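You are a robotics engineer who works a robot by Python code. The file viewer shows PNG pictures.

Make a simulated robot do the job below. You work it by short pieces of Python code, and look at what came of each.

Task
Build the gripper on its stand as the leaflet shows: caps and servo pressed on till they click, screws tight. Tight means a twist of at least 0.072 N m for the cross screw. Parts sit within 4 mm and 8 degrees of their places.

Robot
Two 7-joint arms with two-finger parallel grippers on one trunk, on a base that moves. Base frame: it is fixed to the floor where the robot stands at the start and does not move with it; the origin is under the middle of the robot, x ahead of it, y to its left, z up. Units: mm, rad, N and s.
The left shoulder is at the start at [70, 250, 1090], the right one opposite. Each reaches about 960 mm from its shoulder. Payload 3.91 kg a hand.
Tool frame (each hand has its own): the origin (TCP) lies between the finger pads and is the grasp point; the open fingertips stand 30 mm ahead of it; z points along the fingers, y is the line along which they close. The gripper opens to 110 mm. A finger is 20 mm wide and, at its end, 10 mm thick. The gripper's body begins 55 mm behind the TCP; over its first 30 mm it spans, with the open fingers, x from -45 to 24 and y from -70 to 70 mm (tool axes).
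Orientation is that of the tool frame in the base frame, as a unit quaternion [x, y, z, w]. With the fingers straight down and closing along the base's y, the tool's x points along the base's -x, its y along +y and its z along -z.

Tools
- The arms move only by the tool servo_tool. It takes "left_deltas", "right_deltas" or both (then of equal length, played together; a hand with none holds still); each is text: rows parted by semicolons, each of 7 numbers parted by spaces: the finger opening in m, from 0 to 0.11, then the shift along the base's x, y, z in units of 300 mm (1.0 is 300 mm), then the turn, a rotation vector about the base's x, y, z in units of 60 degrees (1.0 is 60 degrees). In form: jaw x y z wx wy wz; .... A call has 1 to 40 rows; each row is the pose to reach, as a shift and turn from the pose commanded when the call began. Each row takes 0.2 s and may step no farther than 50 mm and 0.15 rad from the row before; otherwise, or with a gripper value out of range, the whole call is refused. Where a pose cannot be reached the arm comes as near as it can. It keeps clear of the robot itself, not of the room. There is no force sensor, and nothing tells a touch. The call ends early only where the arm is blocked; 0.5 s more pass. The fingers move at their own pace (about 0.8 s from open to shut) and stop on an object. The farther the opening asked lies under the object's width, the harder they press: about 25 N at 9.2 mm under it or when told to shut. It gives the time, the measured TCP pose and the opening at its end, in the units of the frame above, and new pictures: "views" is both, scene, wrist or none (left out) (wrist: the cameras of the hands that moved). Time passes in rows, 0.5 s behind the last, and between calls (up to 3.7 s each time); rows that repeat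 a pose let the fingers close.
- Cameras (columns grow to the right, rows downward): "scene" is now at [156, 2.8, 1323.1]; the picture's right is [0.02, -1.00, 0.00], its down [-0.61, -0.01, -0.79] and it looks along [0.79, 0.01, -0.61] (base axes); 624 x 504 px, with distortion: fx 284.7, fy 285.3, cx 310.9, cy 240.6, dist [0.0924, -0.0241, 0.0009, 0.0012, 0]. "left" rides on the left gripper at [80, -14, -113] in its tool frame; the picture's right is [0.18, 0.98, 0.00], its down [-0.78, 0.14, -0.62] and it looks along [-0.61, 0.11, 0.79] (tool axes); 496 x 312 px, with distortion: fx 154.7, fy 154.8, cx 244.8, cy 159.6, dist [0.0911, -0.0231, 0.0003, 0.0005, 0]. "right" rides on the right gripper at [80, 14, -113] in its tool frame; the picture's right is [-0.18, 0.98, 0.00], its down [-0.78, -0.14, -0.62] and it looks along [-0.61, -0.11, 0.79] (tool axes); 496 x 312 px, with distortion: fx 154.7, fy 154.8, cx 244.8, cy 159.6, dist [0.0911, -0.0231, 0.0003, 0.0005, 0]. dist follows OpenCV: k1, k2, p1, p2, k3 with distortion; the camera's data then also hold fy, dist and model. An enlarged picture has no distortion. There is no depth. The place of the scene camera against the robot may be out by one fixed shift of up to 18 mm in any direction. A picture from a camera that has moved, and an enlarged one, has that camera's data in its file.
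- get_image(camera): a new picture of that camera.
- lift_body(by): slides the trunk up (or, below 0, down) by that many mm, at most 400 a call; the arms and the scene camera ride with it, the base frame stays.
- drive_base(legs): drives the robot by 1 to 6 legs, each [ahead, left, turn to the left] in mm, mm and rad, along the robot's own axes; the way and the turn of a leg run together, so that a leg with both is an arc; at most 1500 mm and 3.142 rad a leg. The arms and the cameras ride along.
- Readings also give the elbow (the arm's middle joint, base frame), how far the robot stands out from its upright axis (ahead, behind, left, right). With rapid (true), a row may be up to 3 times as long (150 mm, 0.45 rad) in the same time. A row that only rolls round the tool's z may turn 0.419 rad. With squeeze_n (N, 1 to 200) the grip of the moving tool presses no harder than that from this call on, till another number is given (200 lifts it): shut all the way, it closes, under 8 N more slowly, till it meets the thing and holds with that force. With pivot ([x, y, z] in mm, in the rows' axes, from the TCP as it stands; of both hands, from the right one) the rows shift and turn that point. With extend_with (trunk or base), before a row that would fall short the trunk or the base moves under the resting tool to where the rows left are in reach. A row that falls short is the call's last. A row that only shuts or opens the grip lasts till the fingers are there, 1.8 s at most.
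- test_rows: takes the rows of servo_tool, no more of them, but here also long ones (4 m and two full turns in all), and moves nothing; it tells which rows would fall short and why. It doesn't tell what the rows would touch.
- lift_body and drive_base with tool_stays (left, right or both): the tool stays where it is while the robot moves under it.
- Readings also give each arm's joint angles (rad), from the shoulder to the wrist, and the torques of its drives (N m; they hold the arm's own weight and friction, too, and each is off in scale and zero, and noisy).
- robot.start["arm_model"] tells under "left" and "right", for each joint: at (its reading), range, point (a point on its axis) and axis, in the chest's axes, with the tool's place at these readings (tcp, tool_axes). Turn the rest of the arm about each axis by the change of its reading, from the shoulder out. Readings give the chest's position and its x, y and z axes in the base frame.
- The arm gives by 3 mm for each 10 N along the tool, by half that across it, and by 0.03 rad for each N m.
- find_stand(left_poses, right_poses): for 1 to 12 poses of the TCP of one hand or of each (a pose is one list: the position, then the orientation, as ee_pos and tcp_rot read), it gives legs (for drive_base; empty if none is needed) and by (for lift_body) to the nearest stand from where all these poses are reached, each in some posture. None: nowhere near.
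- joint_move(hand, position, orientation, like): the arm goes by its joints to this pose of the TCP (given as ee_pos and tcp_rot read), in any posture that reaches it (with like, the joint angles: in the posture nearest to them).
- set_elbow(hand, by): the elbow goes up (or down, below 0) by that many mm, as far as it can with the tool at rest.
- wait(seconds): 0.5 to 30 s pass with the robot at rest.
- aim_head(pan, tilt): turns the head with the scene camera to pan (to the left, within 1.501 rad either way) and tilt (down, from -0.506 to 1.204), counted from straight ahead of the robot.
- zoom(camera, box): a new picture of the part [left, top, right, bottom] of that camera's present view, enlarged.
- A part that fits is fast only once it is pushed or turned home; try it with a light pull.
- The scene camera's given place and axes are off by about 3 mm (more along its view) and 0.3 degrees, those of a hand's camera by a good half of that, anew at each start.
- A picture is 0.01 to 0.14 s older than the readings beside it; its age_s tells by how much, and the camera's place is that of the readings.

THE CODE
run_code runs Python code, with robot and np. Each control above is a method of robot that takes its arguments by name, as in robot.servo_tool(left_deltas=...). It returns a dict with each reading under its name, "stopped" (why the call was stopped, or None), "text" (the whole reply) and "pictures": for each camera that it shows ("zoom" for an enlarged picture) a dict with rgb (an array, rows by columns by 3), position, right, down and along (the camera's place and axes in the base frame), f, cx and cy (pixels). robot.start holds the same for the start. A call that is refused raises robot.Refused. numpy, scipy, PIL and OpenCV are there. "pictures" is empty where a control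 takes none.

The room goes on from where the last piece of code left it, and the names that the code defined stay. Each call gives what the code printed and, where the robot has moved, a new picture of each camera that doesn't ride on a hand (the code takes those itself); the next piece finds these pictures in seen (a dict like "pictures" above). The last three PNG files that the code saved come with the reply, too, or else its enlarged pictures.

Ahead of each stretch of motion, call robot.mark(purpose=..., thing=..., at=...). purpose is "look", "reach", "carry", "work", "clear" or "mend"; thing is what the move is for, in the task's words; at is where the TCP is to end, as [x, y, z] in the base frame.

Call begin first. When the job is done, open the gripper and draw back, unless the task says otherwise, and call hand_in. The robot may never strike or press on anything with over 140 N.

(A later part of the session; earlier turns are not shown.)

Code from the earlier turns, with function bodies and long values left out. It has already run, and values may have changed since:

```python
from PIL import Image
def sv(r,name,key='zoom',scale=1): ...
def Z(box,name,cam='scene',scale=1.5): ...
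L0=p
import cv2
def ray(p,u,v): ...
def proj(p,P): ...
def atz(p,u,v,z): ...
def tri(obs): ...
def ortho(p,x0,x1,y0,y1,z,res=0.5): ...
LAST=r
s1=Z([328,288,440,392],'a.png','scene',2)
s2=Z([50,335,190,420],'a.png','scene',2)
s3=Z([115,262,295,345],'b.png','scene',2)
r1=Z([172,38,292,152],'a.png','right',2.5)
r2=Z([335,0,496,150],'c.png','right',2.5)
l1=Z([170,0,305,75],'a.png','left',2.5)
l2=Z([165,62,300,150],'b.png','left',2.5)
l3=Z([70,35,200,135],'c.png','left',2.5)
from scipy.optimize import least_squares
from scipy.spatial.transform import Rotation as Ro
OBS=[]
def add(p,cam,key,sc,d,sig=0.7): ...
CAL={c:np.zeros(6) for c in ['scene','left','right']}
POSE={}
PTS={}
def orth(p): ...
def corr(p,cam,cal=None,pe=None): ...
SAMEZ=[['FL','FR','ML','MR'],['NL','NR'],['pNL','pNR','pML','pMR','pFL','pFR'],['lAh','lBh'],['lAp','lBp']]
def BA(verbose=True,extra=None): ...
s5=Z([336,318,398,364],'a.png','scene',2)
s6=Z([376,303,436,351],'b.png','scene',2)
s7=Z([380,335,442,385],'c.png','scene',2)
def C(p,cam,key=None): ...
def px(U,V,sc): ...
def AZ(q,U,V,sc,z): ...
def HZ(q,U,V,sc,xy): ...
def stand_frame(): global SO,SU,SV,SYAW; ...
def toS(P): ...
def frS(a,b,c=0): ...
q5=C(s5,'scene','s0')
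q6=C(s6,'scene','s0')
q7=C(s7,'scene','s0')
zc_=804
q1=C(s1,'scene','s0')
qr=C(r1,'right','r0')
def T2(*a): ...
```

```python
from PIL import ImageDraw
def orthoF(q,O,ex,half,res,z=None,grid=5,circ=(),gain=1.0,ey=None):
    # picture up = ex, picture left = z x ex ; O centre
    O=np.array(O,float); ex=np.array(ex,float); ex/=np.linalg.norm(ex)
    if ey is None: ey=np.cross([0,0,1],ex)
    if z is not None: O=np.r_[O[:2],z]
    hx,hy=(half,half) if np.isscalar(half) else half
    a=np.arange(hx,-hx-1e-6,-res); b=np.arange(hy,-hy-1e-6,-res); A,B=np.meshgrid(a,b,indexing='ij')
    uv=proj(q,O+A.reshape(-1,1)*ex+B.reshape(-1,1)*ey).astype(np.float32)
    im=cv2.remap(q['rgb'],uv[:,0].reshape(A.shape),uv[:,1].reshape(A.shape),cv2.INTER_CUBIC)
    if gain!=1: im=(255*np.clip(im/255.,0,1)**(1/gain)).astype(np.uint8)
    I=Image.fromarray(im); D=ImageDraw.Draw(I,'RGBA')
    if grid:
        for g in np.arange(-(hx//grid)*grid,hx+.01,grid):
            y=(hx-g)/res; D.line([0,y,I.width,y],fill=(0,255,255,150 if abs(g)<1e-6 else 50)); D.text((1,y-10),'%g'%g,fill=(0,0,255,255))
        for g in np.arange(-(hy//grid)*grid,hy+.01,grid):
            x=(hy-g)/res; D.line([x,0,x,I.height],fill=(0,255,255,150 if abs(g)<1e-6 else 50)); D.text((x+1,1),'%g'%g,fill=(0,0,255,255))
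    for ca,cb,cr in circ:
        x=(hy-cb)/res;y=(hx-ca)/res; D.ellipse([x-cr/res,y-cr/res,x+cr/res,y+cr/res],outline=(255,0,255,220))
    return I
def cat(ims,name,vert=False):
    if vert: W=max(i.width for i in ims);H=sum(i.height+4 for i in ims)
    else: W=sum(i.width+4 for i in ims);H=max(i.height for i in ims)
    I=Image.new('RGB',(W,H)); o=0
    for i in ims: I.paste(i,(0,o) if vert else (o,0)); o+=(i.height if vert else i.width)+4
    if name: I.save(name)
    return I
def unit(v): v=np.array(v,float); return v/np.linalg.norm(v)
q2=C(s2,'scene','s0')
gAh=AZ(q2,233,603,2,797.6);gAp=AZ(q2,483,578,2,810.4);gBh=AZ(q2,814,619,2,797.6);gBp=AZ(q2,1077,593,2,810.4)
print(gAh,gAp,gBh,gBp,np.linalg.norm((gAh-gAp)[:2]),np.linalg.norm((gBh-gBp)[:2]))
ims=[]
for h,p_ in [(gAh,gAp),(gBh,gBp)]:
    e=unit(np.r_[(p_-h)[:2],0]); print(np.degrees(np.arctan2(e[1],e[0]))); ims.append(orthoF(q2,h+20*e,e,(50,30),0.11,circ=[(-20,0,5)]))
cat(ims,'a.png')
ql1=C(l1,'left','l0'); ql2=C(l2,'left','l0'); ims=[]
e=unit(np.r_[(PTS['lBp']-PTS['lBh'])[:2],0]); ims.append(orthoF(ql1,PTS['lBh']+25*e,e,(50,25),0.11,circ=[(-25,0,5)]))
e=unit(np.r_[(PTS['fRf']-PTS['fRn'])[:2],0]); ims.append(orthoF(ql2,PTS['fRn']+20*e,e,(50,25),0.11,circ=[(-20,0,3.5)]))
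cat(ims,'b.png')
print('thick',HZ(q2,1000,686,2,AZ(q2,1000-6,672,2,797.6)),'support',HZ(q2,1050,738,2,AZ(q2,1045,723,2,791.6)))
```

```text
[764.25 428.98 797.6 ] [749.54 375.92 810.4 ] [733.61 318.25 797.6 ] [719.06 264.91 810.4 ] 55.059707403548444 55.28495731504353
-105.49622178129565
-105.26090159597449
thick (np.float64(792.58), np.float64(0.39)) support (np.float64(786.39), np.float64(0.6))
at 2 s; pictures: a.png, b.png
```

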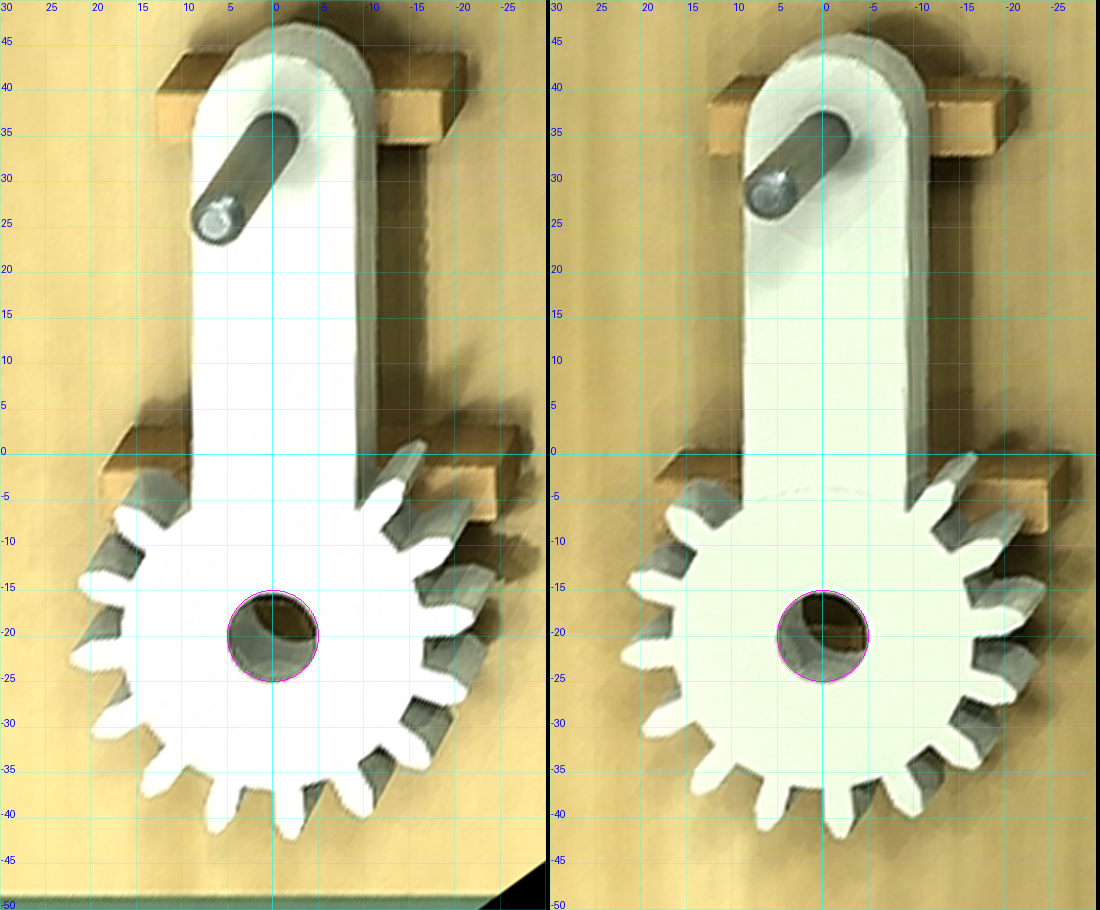

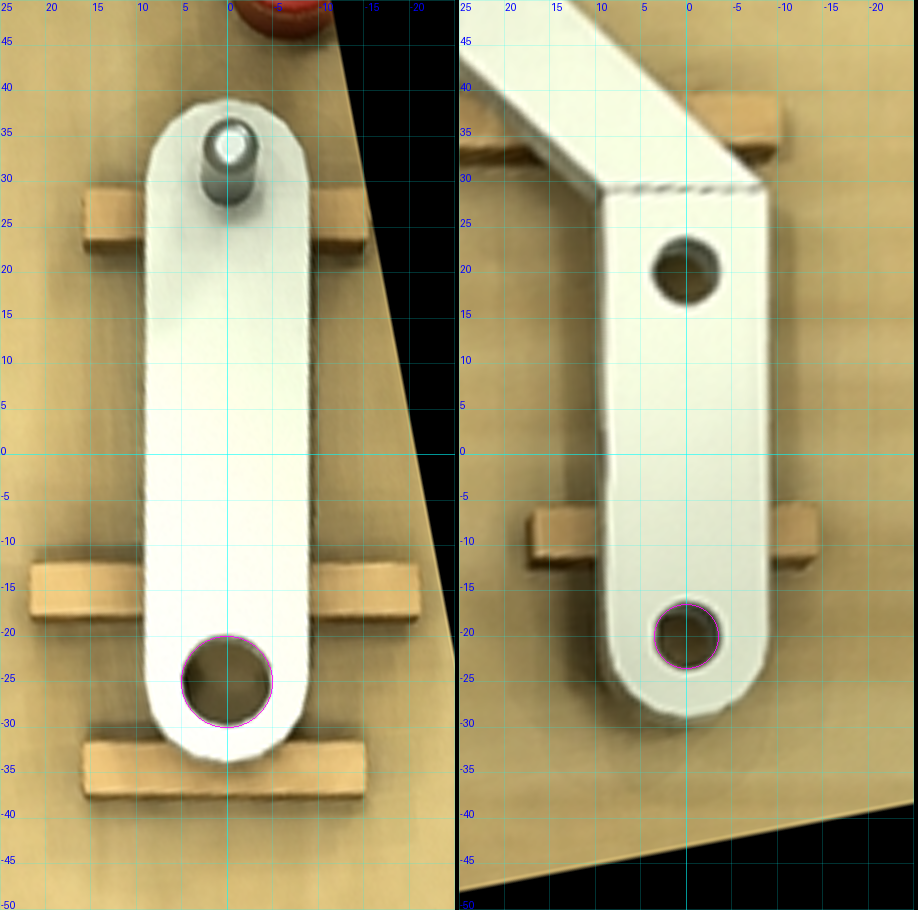

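```python
R0m=np.diag([-1.,1,-1])
def RY(psi): return Ro.from_euler('z',psi,degrees=True).as_matrix()@R0m
def EV(psi): a=np.radians(psi); return np.array([np.cos(a),np.sin(a),0])
def meas(h,r=None):
    r=r or LAST; return np.array(r[h+'_ee_pos'],float), Ro.from_quat(r[h+'_tcp_rot']).as_matrix()
def yaw_of(R): return np.degrees(np.arctan2(-R[1,0],-R[0,0]))
CMD={h:list(meas(h)) for h in ['left','right']}; JAW={'left':110.,'right':110.}
def plan(h,wps,win=0.4):
    # wps: dict(p=,R= or psi=,jaw=,v=,hold=) absolute commanded poses
    p0,Rc=CMD[h]; X=[np.r_[0,0,0,0,0,0,JAW[h]]]; T=[0]
    for w in wps:
        x=X[-1].copy()
        if 'p' in w: x[:3]=np.array(w['p'])-p0
        if 'd' in w: x[:3]+=np.array(w['d'])
        if 'psi' in w or 'R' in w:
            Rt=w['R'] if 'R' in w else RY(w['psi'])
            rv=Ro.from_matrix(Rt@Rc.T).as_rotvec()
            if w.get('long'): a=np.linalg.norm(rv); rv=rv*(a-2*np.pi)/a
            x[3:6]=rv
        if 'jaw' in w: x[6]=w['jaw']
        dt=max(np.linalg.norm(x[:3]-X[-1][:3])/w.get('v',220),np.linalg.norm(x[3:6]-X[-1][3:6])/w.get('w',0.7),w.get('t',0.01))
        X.append(x);T.append(T[-1]+dt)
        if w.get('hold'): X.append(x.copy());T.append(T[-1]+w['hold'])
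    X=np.array(X);T=np.array(T); n=int(np.ceil((T[-1]+win)/0.2-1e-6)); sc=(T[-1]+win)/(n*0.2); out=[]
    for i in range(1,n+1):
        ts=i*0.2*sc-np.linspace(0,win,21)
        out.append([np.interp(ts,T,X[:,k]).mean() for k in range(7)])
    return np.array(out)
def txt(A): return '; '.join('%.5f %.6f %.6f %.6f %.6f %.6f %.6f'%(a[6]/1000,*(a[:3]/300),*(a[3:6]/(np.pi/3))) for a in A)
def show(r,hs=('left',)):
    for h in hs:
        p,R=meas(h,r); e=Ro.from_matrix(R@CMD[h][1].T).as_rotvec()*1e3
        print(h,'t',r['time_s'],'p',p,'yaw %.2f'%yaw_of(R),'tz',R[:2,2]*1e3,'err',p-CMD[h][0],e,'jaw',r[h+'_gripper_width'],'q',r[h+'_joint angles'],'tq',r[h+'_joint torques'],'STOP' if r['stopped'] else '',r['stopped'] or '')
def run(plans,test=False,**kw):
    global LAST
    n=max(len(A) for A in plans.values()); plans={h:np.vstack([A]+[A[-1:]]*(n-len(A))) for h,A in plans.items()}
    a={h+'_deltas':txt(A) for h,A in plans.items()}
    if test: print(n,'rows',robot.test_rows(**a)['text']); return
    r=robot.servo_tool(**a,**kw); LAST=r
    for h,A in plans.items():
        CMD[h]=[CMD[h][0]+A[-1,:3],Ro.from_rotvec(A[-1,3:6]).as_matrix()@CMD[h][1]]; JAW[h]=A[-1,6]
    show(r,plans.keys()); return r
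def go(wps,h='left',win=0.4,test=False,**kw): return run({h:plan(h,wps,win)},test,**kw)
HD=-0.258; N_=np.array([np.cos(HD),np.sin(HD),0]); L_=np.array([-N_[1],N_[0],0])
pR=630*N_-215*L_+[0,0,890]; RR=Ro.from_rotvec(N_*np.radians(12)).as_matrix()@RY(np.degrees(HD)); print(pR,RR[:,2])
psi=-105.3; gB=gBh+34*EV(psi)
PL={'left':plan('left',[dict(p=np.r_[gB[:2],868],psi=psi,jaw=36)]),'right':plan('right',[dict(p=pR+[20,20,60],R=RR),dict(p=pR)])}
run(PL,test=True)
```

```text
[ 554.29 -368.63  890.  ] [ 0.05  0.2  -0.98]
14 rows every row is in reach
at 2 s; pictures: scene
```

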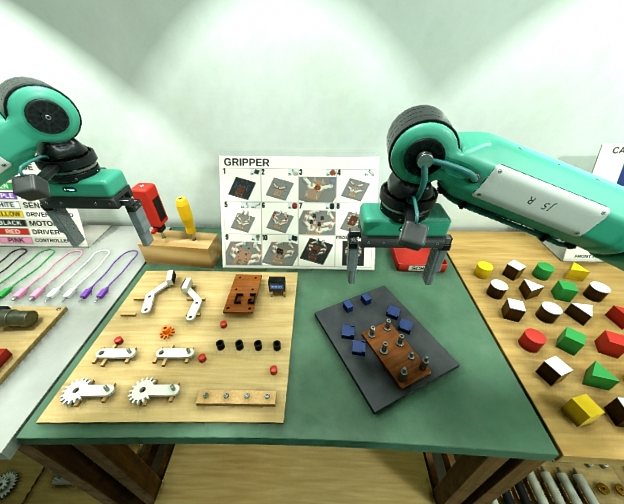

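```python
robot.mark(purpose='reach',thing='first gear arm',at=[float(gB[0]),float(gB[1]),868])
r=run(PL)
r=robot.get_image(camera='left'); L2=sv(r,'a.png','left',2)
r=robot.get_image(camera='right'); R2=sv(r,'b.png','right',2)
```

```text
left t 6.6 p [722.9 285.  869.4] yaw -105.37 tz [-1.59 -1.21] err [-1.74 -0.45  1.4 ] [-1.21  1.59 -1.15] jaw 36.1 q [1.244, 1.141, -1.311, 2.356, 1.447, -1.637, -0.387] tq [11.17, 2.86, 6.41, 2.41, -0.21, -0.26, -0.03]  
right t 6.6 p [ 553.4 -370.8  891.4] yaw -14.93 tz [ 56.17 199.31] err [-0.89 -2.17  1.4 ] [-1.62 -2.68 -2.5 ] jaw 110.1 q [1.244, 1.56, -1.283, 2.194, -1.429, 1.414, -2.52] tq [9.72, 3.8, 10.05, 0.02, 0.13, -0.32, -0.07]
at 7 s; pictures: scene, a.png, b.png
```

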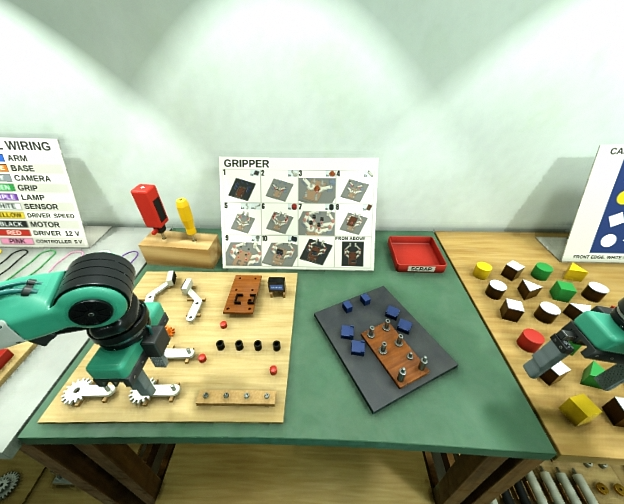

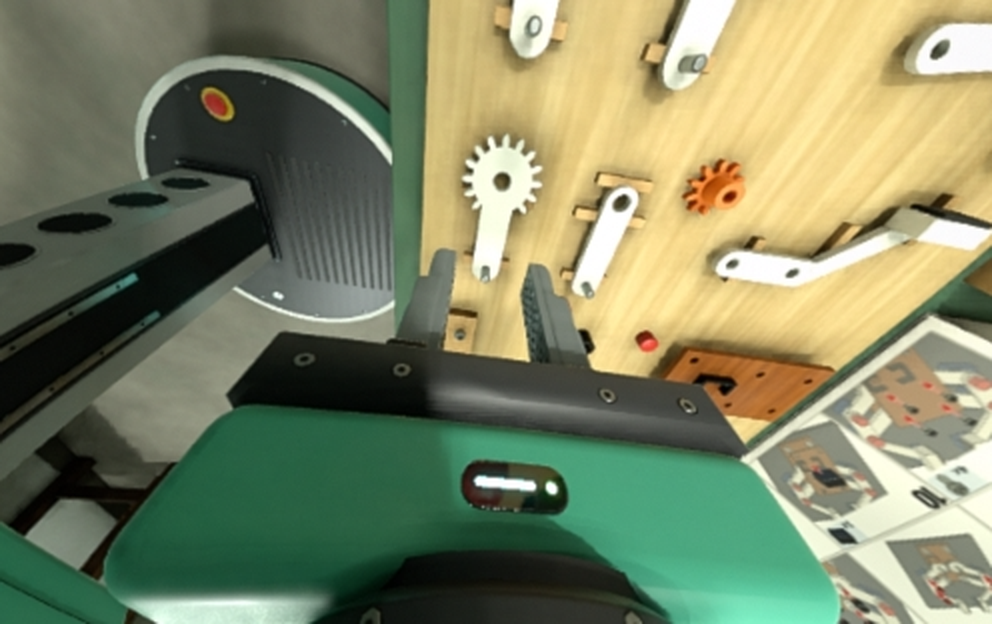

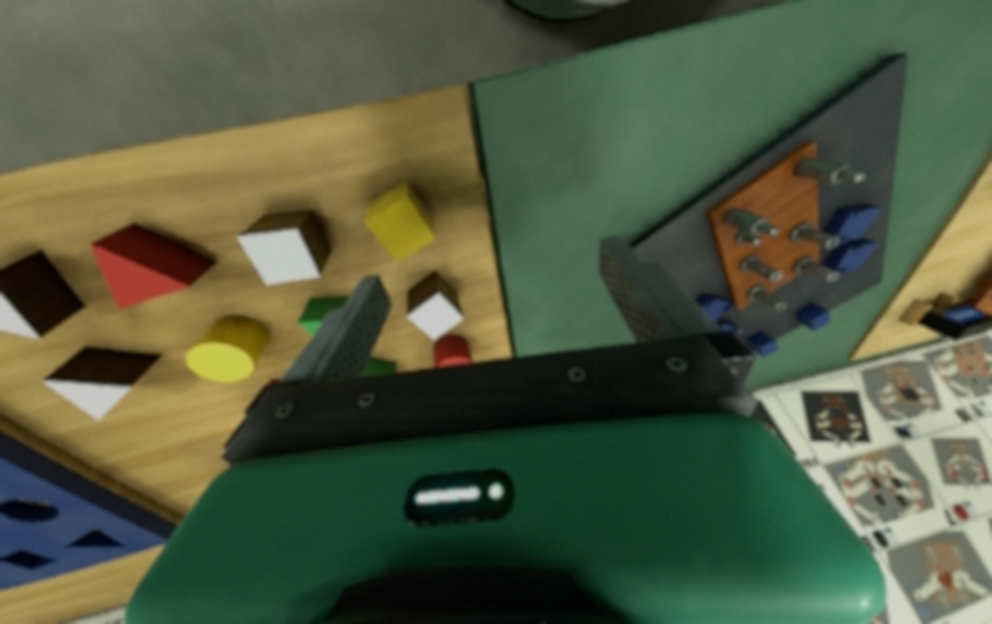

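```python
BASEP={}
def snap(cam):
    BASEP[cam]=robot.get_image(camera=cam)['pictures'][cam]; return BASEP[cam]
def zoomat(cam,P,half=None,mag=6,fresh=True):
    b=snap(cam) if fresh or cam not in BASEP else BASEP[cam]; H,W=b['rgb'].shape[:2]; q=corr(b,cam)
    P=np.atleast_2d(P)
    if half: P=np.vstack([P+d*half for d in np.vstack([np.eye(3),-np.eye(3)])])
    uv=proj(q,P); lo=uv.min(0);hi=uv.max(0);c=(lo+hi)/2
    s=max((hi[0]-lo[0])/W,(hi[1]-lo[1])/H,1/mag); w=s*W/2;h=s*H/2
    c=np.array([np.clip(c[0],w,W-w),np.clip(c[1],h,H-h)])
    box=[int(round(c[0]-w)),int(round(c[1]-h)),int(round(c[0]+w)),int(round(c[1]+h))]
    return robot.zoom(camera=cam,box=box)['pictures']['zoom']
def upright(q,P,half,size=600,up=(0,0,1),gain=1.0,lines=()):
    P=np.array(P,float); d=P-q['position']; D=np.linalg.norm(d); d/=D
    rt=unit(np.cross(d,up)); dn=np.cross(d,rt); f=size/2/(half/D)
    v=dict(position=q['position'],right=rt,down=dn,along=d,f=f,cx=size/2-.5,cy=size/2-.5)
    a=(np.arange(size)-v['cx'])/f; A,B=np.meshgrid(a,a)
    uv=proj(q,q['position']+100*(d+A.reshape(-1,1)*rt+B.reshape(-1,1)*dn)).astype(np.float32)
    im=cv2.remap(q['rgb'],uv[:,0].reshape(A.shape),uv[:,1].reshape(A.shape),cv2.INTER_CUBIC)
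    if gain!=1: im=(255*np.clip(im/255.,0,1)**(1/gain)).astype(np.uint8)
    v['rgb']=im; return v
def circ3(c,r,n=48,ax=None):
    t=np.linspace(0,2*np.pi,n+1); 
    if ax is None: e1,e2=np.eye(3)[:2]
    else: e1=unit(np.cross(ax,[1,0,0.01])); e2=np.cross(unit(ax),e1)
    return np.array(c)+r*(np.outer(np.cos(t),e1)+np.outer(np.sin(t),e2))
def draw(q,lines=(),sc=1,col=(255,0,255,230)):
    I=Image.fromarray(q['rgb'])
    if sc!=1: I=I.resize((int(I.width*sc),int(I.height*sc)),Image.LANCZOS)
    D=ImageDraw.Draw(I,'RGBA')
    for L in lines:
        uv=(proj(q,L)+.5)*sc-.5
        if len(uv)==1: x,y=uv[0]; D.line([x-4,y,x+4,y],fill=col);D.line([x,y-4,x,y+4],fill=col)
        else: D.line([tuple(x) for x in uv],fill=col)
    return I
def tool2w(pts,h='left',r=None): p,R=meas(h,r); return p+np.atleast_2d(pts)@R.T
def w2tool(P,h='left',r=None): p,R=meas(h,r); return (np.array(P)-p)@R
def fingerlines(h='left',jaw=None):
    j=(LAST[h+'_gripper_width'] if jaw is None else jaw)/2; L=[]
    for s in (1,-1): L.append(tool2w([[10,s*j,10],[10,s*j,30],[-10,s*j,30],[-10,s*j,10],[-10,s*j,30],[-10,s*(j+10),30],[10,s*(j+10),30],[10,s*j,30]],h))
    return L
def sample(q,P):
    uv=proj(q,P.reshape(-1,3)).astype(np.float32).reshape(P.shape[0],-1,2)
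    return cv2.remap(q['rgb'].astype(np.float32),uv[...,0],uv[...,1],cv2.INTER_CUBIC)
def fitc(q,c,r,span=1.0,sign=0,arc=None,free=True,its=3,chan=None):
    # fit a level circle's edge near centre c radius r ; returns centre, radius, rms
    c=np.array(c,float)
    for it in range(its):
        t=np.linspace(0,2*np.pi,72,endpoint=False) if arc is None else np.radians(np.linspace(arc[0],arc[1],60))
        e=np.stack([np.cos(t),np.sin(t),0*t],1); rr=r+np.linspace(-span,span,41)
        S=sample(q,c+e[:,None,:]*rr[None,:,None]); S=cv2.GaussianBlur(S,(0,0),sigmaX=1.5,sigmaY=0.5)
        G=np.gradient(S,axis=1)
        g=np.linalg.norm(G,axis=2) if sign==0 else sign*(G.mean(2) if chan is None else G@np.array(chan,float))
        k=np.clip(g.argmax(1),1,39); i=np.arange(len(t)); a,b,d=g[i,k-1],g[i,k],g[i,k+1]
        ro=rr[k]+np.clip((a-d)/(2*(a-2*b+d)-1e-9),-1,1)*(rr[1]-rr[0]); w=np.sqrt(np.clip(b/np.percentile(b,70),0.01,1))
        f=lambda x:w*(ro-(r+(x[2] if free else 0))-e[:,0]*x[0]-e[:,1]*x[1])
        s=least_squares(f,[0,0,0],loss='cauchy',f_scale=0.1); c[:2]+=s.x[:2]
        if free: r+=s.x[2]
        span=max(span*0.7,0.5)
    return c,round(r,2),round(float(np.median(np.abs(s.fun))),3)
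l4=zoomat('left',[gBh,gBp],18); l5=zoomat('left',[PTS['lBh'],PTS['lBp'],PTS['pin']],12); l6=zoomat('left',tool2w([[0,20,30],[0,-20,30]]),12)
cat([draw(corr(l4,'left'),[circ3(gBh,5),circ3(gBp,2)],2),draw(corr(l5,'left'),[circ3(PTS['lBh'],5),circ3(PTS['lBp'],2),circ3(PTS['pin'],3)],2)],'a.png',True)
s8=zoomat('scene',[gBh,gBp,meas('left')[0]],20)
cat([draw(corr(l6,'left'),fingerlines(),2),draw(corr(s8,'scene'),fingerlines()+[circ3(gBh,5),circ3(gBp,2)],1.6)],'b.png',True)
r3=zoomat('right',[frS(-58,25,10),frS(-58,-25,10),frS(40,20),frS(40,-20,-20)],10)
posts=lambda:[circ3(PTS[n],4.5) for n in ['ML','MR','FL','FR']]+[circ3(PTS[n],2) for n in ['NL','NR','PP']]
v3=upright(corr(r3,'right'),frS(-10,0,-8),65,1000,gain=1.5); draw(v3,posts()).save('c.png'); print(r3['f'],l4['f'])
```

```text
711.4 617.5
at 7 s; pictures: a.png, b.png, c.png
```

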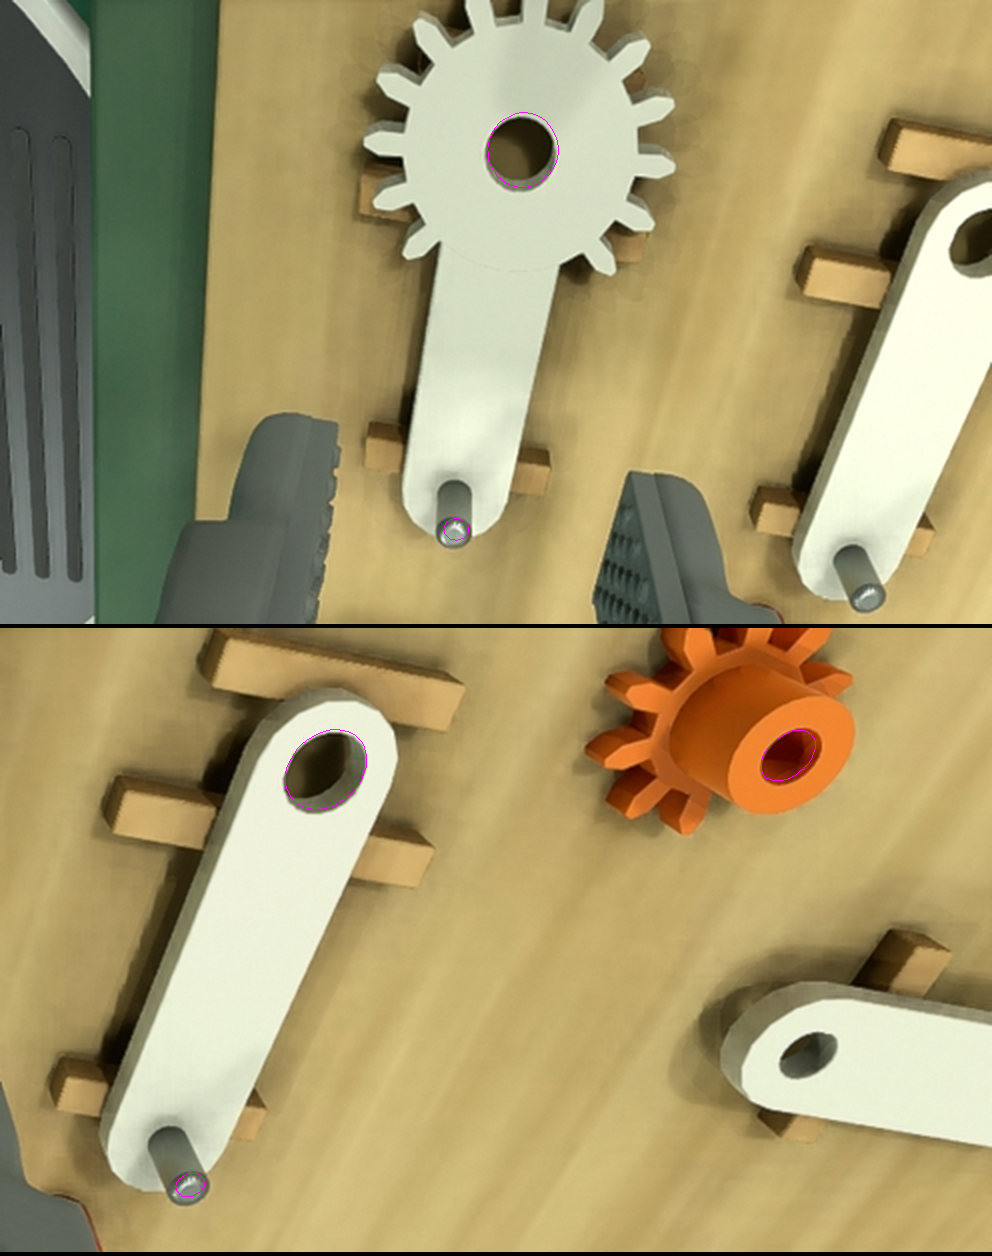

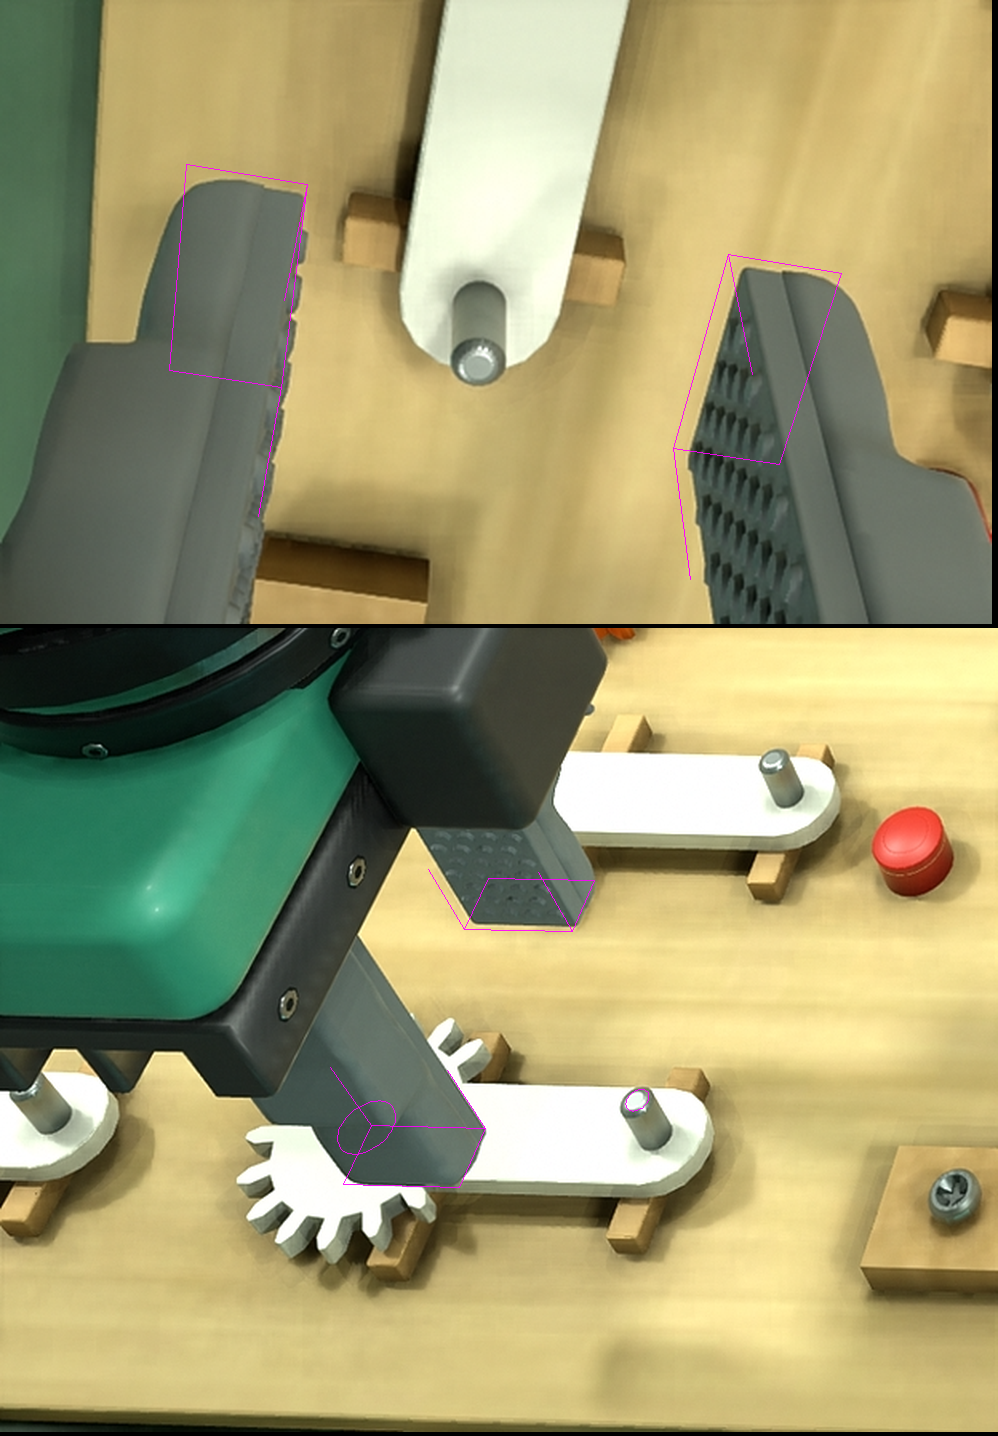

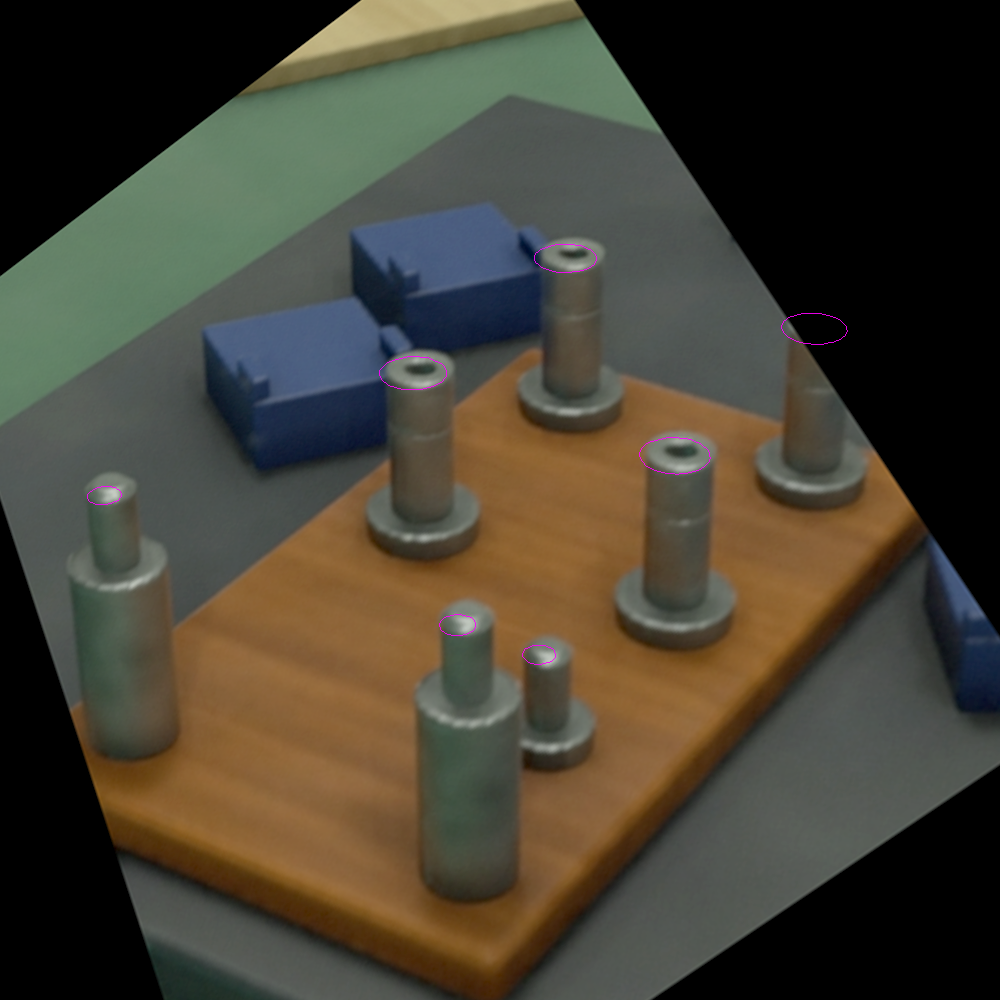

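```python
def addP(p,cam,key,d,sig=0.5):
    q=corr(p,cam)
    for n,P in d.items():
        u,v=proj(q,P)[0]; OBS.append((p,cam,key,n,u,v,sig))
def addV(p,cam,key,v,d,sig=0.7,sc=1):
    addP(p,cam,key,{n:(lambda o:o[0]+300*o[1])(ray(v,*px(U,V,sc))) for n,(U,V) in d.items()},sig)
addV(r3,'right','r1',v3,dict(ML=(420,368),FL=(572,254),MR=(681,451),NL=(111,483),NR=(467,610),PP=(547,645)),0.8)
q=corr(l4,'left'); a=fitc(q,gBh,5,sign=1); print(a); addP(l4,'left','l1',dict(gBh=a[0])); add(l4,'left','l1',2,dict(gBp=(454,531)))
q=corr(l5,'left')
for n,rad in [('lBh',5),('pin',7),('fRn',3.7)]:
    a=fitc(q,PTS[n],rad,sign=1 if n!='pin' else 0); print(n,a,a[0]-PTS[n])
    if n!='pin': addP(l5,'left','l1',{n:a[0]})
add(l5,'left','l1',2,dict(lBp=(189,1188-628),pin=(790,755-628)))
q=corr(s2,'scene'); a=fitc(q,gBh,5,sign=1); b=fitc(q,gAh,5,sign=1); print(a,b); addP(s2,'scene','s0',dict(gBh=a[0],gAh=b[0])); add(s2,'scene','s0',2,dict(gBp=(1077,593),gAp=(483,578)))
add(s8,'scene','s1',1.6,dict(gBp=(637,1102-628),lBp=(773,761-628)))
SAMEZ+= [['gBh','lBh'],['gBp','lBp']]
BA()
```

```text
(array([733.13, 317.72, 797.6 ]), np.float64(5.04), 0.023)
lBh (array([801.14, 299.14, 797.58]), np.float64(5.08), 0.028) [-0.1  -0.39  0.  ]
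pin (array([854.29, 298.81, 804.85]), np.float64(7.01), 0.017) [ 0.3  -0.09  0.  ]
fRn (array([876.83, 252.38, 797.84]), np.float64(3.77), 0.03) [ 0.26 -0.4   0.  ]
(array([733.59, 318.3 , 797.6 ]), np.float64(4.99), 0.03) (array([764.2 , 429.05, 797.6 ]), np.float64(4.93), 0.025)
scene [ 4.8  -1.76 -7.73  5.   -2.27  1.47] [2.13 1.96 1.5  2.86 2.61 1.87]
left [ 0.51  0.05 -0.53  1.67  0.9  -2.36] [0.61 1.   1.19 2.52 2.07 1.98]
right [ 0.8  -0.1   0.99 -0.41 -1.   -1.82] [1.36 1.15 1.33 2.25 2.09 1.57]
 pose l0 [ 0.    0.01 -0.07  0.19  0.23 -0.33]
 pose l1 [ 0.02 -0.01  0.06 -0.01 -0.13  0.08]
 pose r0 [ 0.04  0.14  0.07 -0.31 -0.22 -0.02]
 pose r1 [-0.01 -0.14 -0.05  0.26  0.11 -0.17]
 pose s0 [ 0.    0.02 -0.01  0.08 -0.19 -0.05]
 pose s1 [ 0.   -0.02  0.    0.1   0.1   0.11]
FL [ 732.6  -121.46  826.86] [0.97 1.33 1.34]
FR [ 741.08 -160.57  826.86] [1.02 1.4  1.34]
ML [ 693.64 -129.83  826.87] [0.97 1.34 1.33]
MR [ 702.04 -169.01  826.84] [1.02 1.37 1.33]
NL [ 635.89 -137.01  837.3 ] [0.97 1.38 1.3 ]
NR [ 646.18 -185.66  837.33] [1.04 1.39 1.31]
PP [ 670.08 -175.6   815.72] [1.03 1.39 1.33]
capA [857.91 389.42 796.04] [0.62 0.58 1.78]
fLf [963.54 351.05 799.21] [1.06 0.71 2.04]
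fLn [923.37 351.2  798.87] [0.86 0.65 1.93]
fRf [915.   242.48 798.91] [0.83 0.71 1.74]
fRn [876.46 253.11 798.55] [0.69 0.64 1.65]
gBh [733.49 317.97 798.62] [0.49 0.57 1.62]
gBp [719.2  264.83 810.99] [0.53 0.7  1.56]
lAh [831.35 410.25 798.52] [0.55 0.55 1.64]
lAp [817.13 357.33 811.05] [0.53 0.53 1.58]
lBh [801.1  299.57 798.54] [0.51 0.57 1.62]
lBp [786.79 246.4  811.04] [0.55 0.66 1.56]
pFL [969.01 140.75 803.66] [1.06 0.92 1.64]
pFR [958.32 102.15 803.66] [1.07 1.   1.64]
pML [930.29 151.27 803.67] [0.94 0.88 1.64]
pMR [919.83 112.48 803.65] [0.95 0.96 1.64]
pNL [875.57 171.34 803.63] [0.78 0.82 1.64]
pNR [862.38 123.22 803.64] [0.81 0.93 1.64]
pin [854.01 299.3  805.37] [0.61 0.57 1.63]
rms 0.23659778194425407 []
at 7 s; pictures: none, as the robot has not moved
```

```python
stand_frame()
l7=zoomat('left',tool2w([[10,45,30],[10,-45,30],[10,45,-30],[10,-45,-30]]),5)
p,R=meas('left')
orthoF(corr(l7,'left'),p+R@[10,0,0],R[:,2],(40,50),0.1,ey=R[:,1]).save('a.png')
```

```text
at 7 s; pictures: a.png
```

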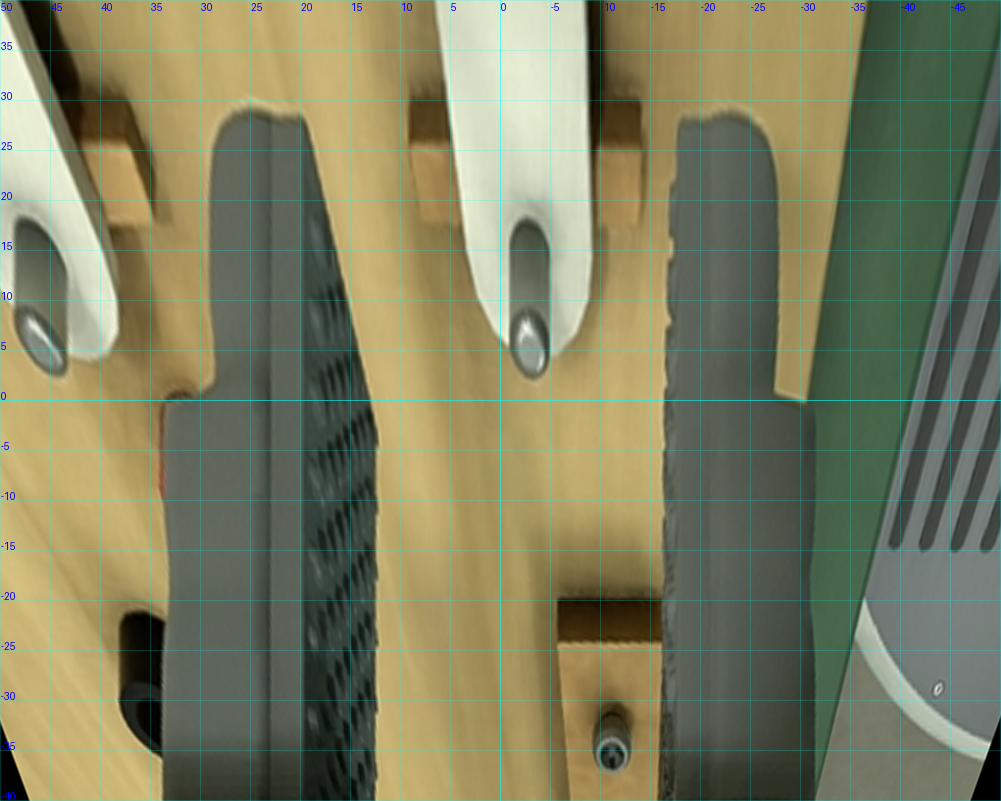

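```python
def sync(h='left'): CMD[h]=list(meas(h))
sync('left');sync('right')
h_=PTS['gBh']; e=unit(np.r_[(PTS['gBp']-h_)[:2],0]); psi=np.degrees(np.arctan2(e[1],e[0])); print(psi)
g=h_+31*e; g[2]=823.0
robot.mark(purpose='reach',thing='first gear arm',at=g.tolist())
r=go([dict(p=g+[0,0,15],psi=psi,v=120),dict(p=g,v=50,hold=0.4),dict(jaw=0,hold=0.6)])
l8=zoomat('left',[h_,PTS['gBp']],20); s9=zoomat('scene',[h_,PTS['gBp']],25)
cat([draw(corr(l8,'left'),fingerlines()+[circ3(h_,5)],2),draw(corr(s9,'scene'),fingerlines()+[circ3(h_,5)],1.6)],'a.png',True)
```

```text
-105.05125325026037
left t 9.2 p [726.  286.6 823.2] yaw -105.11 tz [3.18 2.43] err [ 0.56 -1.43  0.2 ] [ 2.43 -3.17 -1.1 ] jaw 16.9 q [1.155, 1.14, -1.361, 2.328, 1.325, -1.566, -0.403] tq [11.12, 3.47, 7.0, 2.62, -0.13, -0.14, -0.1]
at 9 s; pictures: scene, a.png
```

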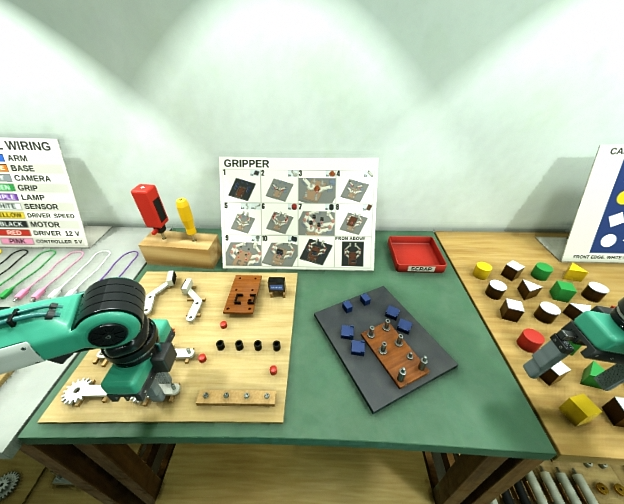

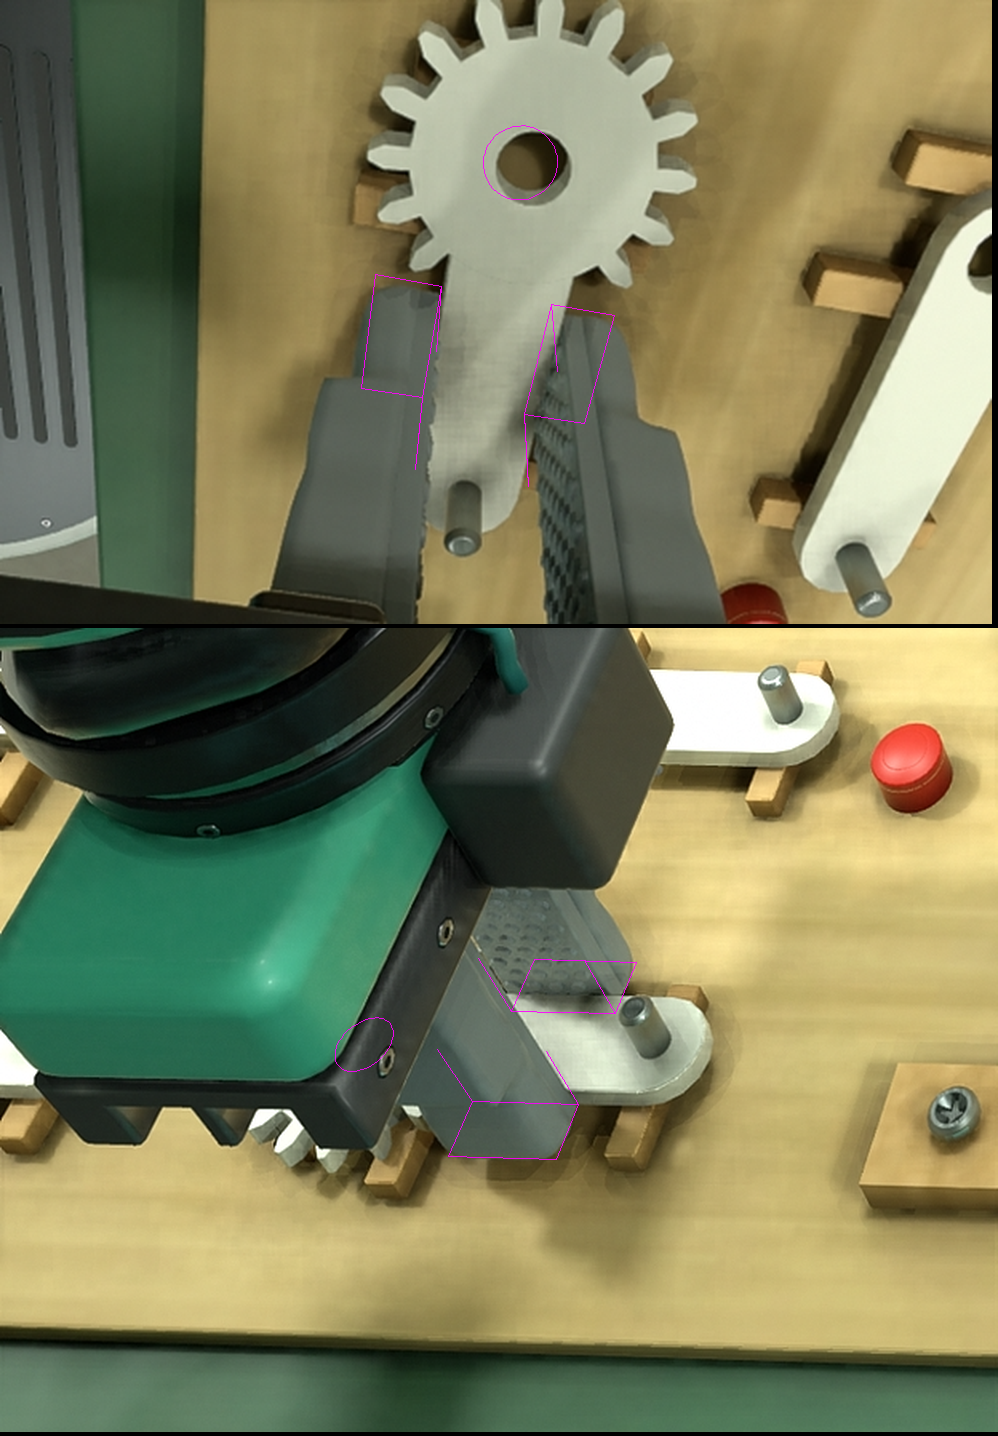

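```python
l9=zoomat('left',[PTS['lBh'],PTS['lBp'],PTS['pin']],12); q=corr(l9,'left')
d={}
for n,rad,sg in [('lBh',5,1),('pin',7,0),('fRn',3.7,1)]:
    a=fitc(q,PTS[n],rad,sign=sg,span=1.5); print(n,a,a[0]-PTS[n]); d[n]=a[0]
l10=zoomat('left',h_,10); q=corr(l10,'left'); a=fitc(q,AZ(corr(l8,'left'),533,168,2,h_[2]),5,sign=1); print(a,w2tool(a[0]))
print(w2tool(AZ(corr(l8,'left'),462,543,2,811)))
print(proj(corr(l8,'left'),PTS['lBp'])*2+.5, (873,604))
print(LAST['chest position'],LAST['chest axes'],LAST['robot x, y, heading'])
```

```text
lBh (array([801.59, 298.39, 798.54]), np.float64(5.08), 0.021) [ 0.49 -1.17  0.  ]
pin (array([855.09, 297.91, 805.37]), np.float64(7.03), 0.021) [ 1.08 -1.39  0.  ]
fRn (array([877.46, 251.51, 798.55]), np.float64(3.74), 0.038) [ 1.  -1.6  0. ]
(array([735.17, 317.05, 798.62]), np.float64(5.06), 0.017) [31.71  0.85 24.68]
[-24.29   0.83  12.12]
[[872.68 595.52]] (873, 604)
[265.9, 127.0, 1091.1] [[0.9666, -0.2564, -0.0024], [0.2564, 0.9666, 0.0004], [0.0022, -0.001, 1.0]] [264.6, 128.4, -0.258]
at 9 s; pictures: 064_zoom.png, 066_zoom.png
```

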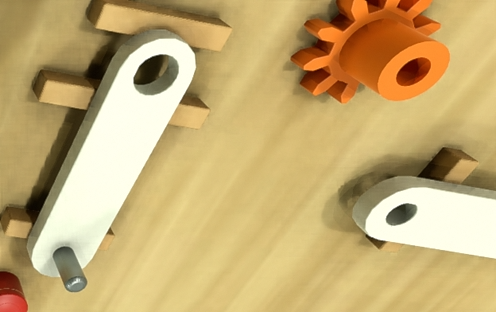

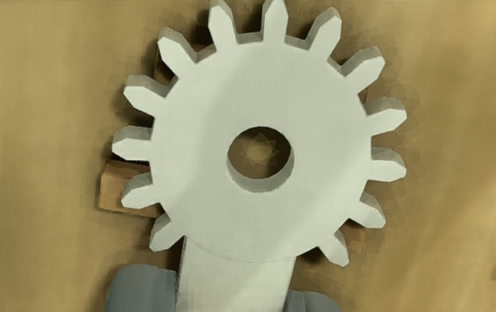

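```python
TC=[]
def note_tc(p,r):
    tp,R=meas('left',r); TC.append((R.T@(p['position']-tp),R.T@orth(p)))
note_tc(L0,robot.start); note_tc(l8,LAST)
for t in TC: print(t[0],t[1].T.ravel()*100)
def tcn(): return np.mean([t[0] for t in TC],0),Ro.from_matrix([t[1] for t in TC]).mean().as_matrix()
def cam_in_tool(cal=None):
    t,M=tcn(); c=CAL['left'] if cal is None else cal
    return t+M@c[:3],M@Ro.from_rotvec(c[3:]*1e-3).as_matrix()
def inT(p,cal=None):
    t,M=cam_in_tool(cal); q=dict(p); q['position']=t; q['right'],q['down'],q['along']=M.T; return q
def toolfrom(q):
    t,M=cam_in_tool(); R=orth(q)@M.T; return q['position']-R@t,R
addP(l9,'left','l2',d,0.4); add(l8,'left','l2',2,dict(lBp=(873,604)))
hole_uv=proj(corr(l10,'left'),a[0])[0]
HE=[(l10,*hole_uv,24.5),(l8,*px(462,543,2),12)]
import inspect
def BA(verbose=True,only=None):
    names=sorted({o[3] for o in OBS}); keys=sorted({o[2] for o in OBS}); cams=['scene','left','right']
    names=[n for n in names if len({o[2] for o in OBS if o[3]==n})>1]
    obs=[o for o in OBS if o[3] in names]
    X0=[PTS[n] if n in PTS else tri([(corr(o[0],o[1]),o[4],o[5]) for o in obs if o[3]==n])[0] for n in names]
    x0=np.concatenate([CAL[c] for c in cams]+[POSE.get(k,np.zeros(6)) for k in keys]+X0)
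    groups={}
    for o in obs: groups.setdefault(id(o[0]),[]).append(o)
    def unpack(x):
        return {c:x[6*i:6*i+6] for i,c in enumerate(cams)},{k:x[18+6*i:24+6*i] for i,k in enumerate(keys)},{n:x[18+6*len(keys)+3*i:][:3] for i,n in enumerate(names)}
    def f(x,det=False):
        C,Pe,P=unpack(x); res=[];D=[]
        for g in groups.values():
            q=corr(g[0][0],g[0][1],C[g[0][1]],Pe[g[0][2]])
            e=proj(q,[P[o[3]] for o in g])-np.array([[o[4],o[5]] for o in g])
            res.append((e/np.array([[o[6]] for o in g])).ravel())
            if det: D+=[(o[2],o[3],ee) for o,ee in zip(g,e)]
        if det: return D
        res.append(C['scene']/[10,10,10,5,5,5]); res.append(C['left']/[1.2,1.2,1.8,3,3,3]); res.append(C['right']/[1.2,1.2,1.8,3,3,3])
        for k in keys: res.append(Pe[k]/[.7,.7,.7,2.2,2.2,2.2])
        for s in SAMEZ:
            z=np.array([P[n][2] for n in s if n in P])
            if len(z)>1: res.append((z-z.mean())/0.05)
        for a_,b_,dd in DIST: res.append([(np.linalg.norm((P[a_]-P[b_])[:2])-dd)/0.04])
        for p,u,v,z in HE: res.append([atz(inT(p,C['left']),u,v,z)[1]/0.15])
        return np.concatenate(res)
    s=least_squares(f,x0,loss='soft_l1',f_scale=2,x_scale='jac')
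    C,Pe,P=unpack(s.x); CAL.update(C); POSE.update(Pe); PTS.update(P)
    if verbose:
        cov=np.linalg.inv(s.jac.T@s.jac); sd=np.sqrt(np.diag(cov)); Cs,Ps,Ss=unpack(sd)
        for c in cams: print(c,C[c],Cs[c])
        for k in keys: print(' pose',k,Pe[k])
        for n in names:
            if only is None or n in only: print(n,P[n],Ss[n])
        D=f(s.x,True); print('rms',np.sqrt(np.mean([d[2]**2 for d in D])),[(d[0],d[1],d[2]) for d in D if np.abs(d[2]).max()>1.2])
DIST=[('ML','MR',40),('FL','FR',40),('ML','FL',40),('MR','FR',40),('ML','FR',40*2**.5),('MR','FL',40*2**.5),('NL','NR',50),('lAh','lAp',55),('lBh','lBp',55),('gBh','gBp',55),('fRn','fRf',40),('fLn','fLf',40),('pML','pMR',40),('pFL','pFR',40),('pML','pFL',40),('pMR','pFR',40),('pNL','pNR',50)]
BA(only=['ML','NL','PP','gBh','gBp','lBh','pin','pML']); stand_frame()
q=C(l10,'left','l2'); tp,R=toolfrom(q); H=atz(q,*hole_uv,PTS['gBh'][2]); HOLE=R.T@(H-tp); print(tp,CMD['left'][0],R[:,2]*1e3,yaw_of(R),HOLE)
```

```text
[  79.43  -15.3  -114.94] [ 17.81  98.4   -0.01 -77.46  14.02 -61.67 -60.69  10.99  78.72]
[  79.32  -14.21 -114.68] [ 17.96  98.37   0.18 -77.56  14.28 -61.48 -60.51  10.9   78.86]
scene [ 4.59 -1.64 -8.16  4.73 -1.45  1.88] [1.79 1.96 1.45 2.98 2.68 2.46]
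left [ 0.18 -0.1  -0.63  1.29  0.52 -2.09] [0.37 0.9  1.16 2.43 2.13 1.9 ]
right [ 0.38 -0.03  0.44  0.35 -0.93 -1.1 ] [0.96 0.98 1.32 2.31 2.17 1.98]
 pose l0 [ 0.02  0.08 -0.44  0.77  0.58 -0.57]
 pose l1 [ 0.12  0.39 -0.02 -0.44 -0.49  0.62]
 pose l2 [ 0.02 -0.51  0.37  0.37  0.13 -0.64]
 pose r0 [ 0.32  0.32  0.2  -0.05 -0.5  -0.53]
 pose r1 [-0.18 -0.33 -0.14  0.24  0.01 -0.06]
 pose s0 [ 0.05  0.07 -0.02  0.58 -0.44 -0.17]
 pose s1 [-0.03 -0.07 -0.02  0.25  0.16  0.53]
ML [ 693.23 -129.94  826.96] [1.   0.97 1.48]
NL [ 635.49 -136.91  837.4 ] [0.95 1.   1.43]
PP [ 669.69 -175.66  815.77] [1.03 1.01 1.49]
gBh [733.18 317.8  799.05] [0.53 0.75 1.36]
gBp [718.81 264.71 811.63] [0.53 0.76 1.32]
lBh [800.7  299.33 799.04] [0.54 0.74 1.36]
pML [929.8  151.01 804.14] [0.79 0.86 1.37]
pin [853.52 299.02 806.04] [0.6  0.74 1.36]
rms 0.2434547710226452 []
[726.53 286.76 822.34] [725.44 288.03 823.  ] [   2.07    4.1  -999.99] -105.03719897427696 [32.03 -0.07 23.44]
at 9 s; pictures: none, as the robot has not moved
```

```python
SY=np.degrees(SYAW); psi=SY-55; print(SY)
def tcp_for(P,loc,psi): return np.array(P)-RY(psi)@np.array(loc)
HOLE=np.array([32.0,0,23.8])
T=tcp_for(frS(0,-20,6+5.8),HOLE,psi); print(T)
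robot.mark(purpose='carry',thing='first gear arm',at=T.tolist())
p0=CMD['left'][0]
r=go([dict(d=[0,0,25],v=100),dict(p=np.r_[p0[:2]+[0,-50],895]),dict(p=T+[0,30,28],psi=psi),dict(p=T,v=100)])
l11=zoomat('left',[frS(0,-20),frS(0,20),frS(-58,25,10),frS(-58,-25,10),frS(40,-20),frS(40,20)],12); note_tc(l11,r)
r4=zoomat('right',frS(0,-20,0),30)
draw(corr(l11,'left'),posts(),2.5).save('a.png')
draw(upright(corr(r4,'right'),frS(0,-20,0),35,800,gain=1.5),posts()).save('b.png')
```

```text
11.958515676376017
[ 724.94 -190.81  862.56]
left t 13.1 p [ 726.4 -190.   861.3] yaw -43.07 tz [3.33 2.99] err [ 1.46  0.81 -1.26] [ 2.99 -3.33 -0.51] jaw 16.9 q [1.4, -0.134, -1.461, 1.332, 1.368, -1.658, 0.955] tq [18.92, -1.43, 8.7, 2.53, -0.08, -0.25, -0.12]
at 13 s; pictures: scene, a.png, b.png
```

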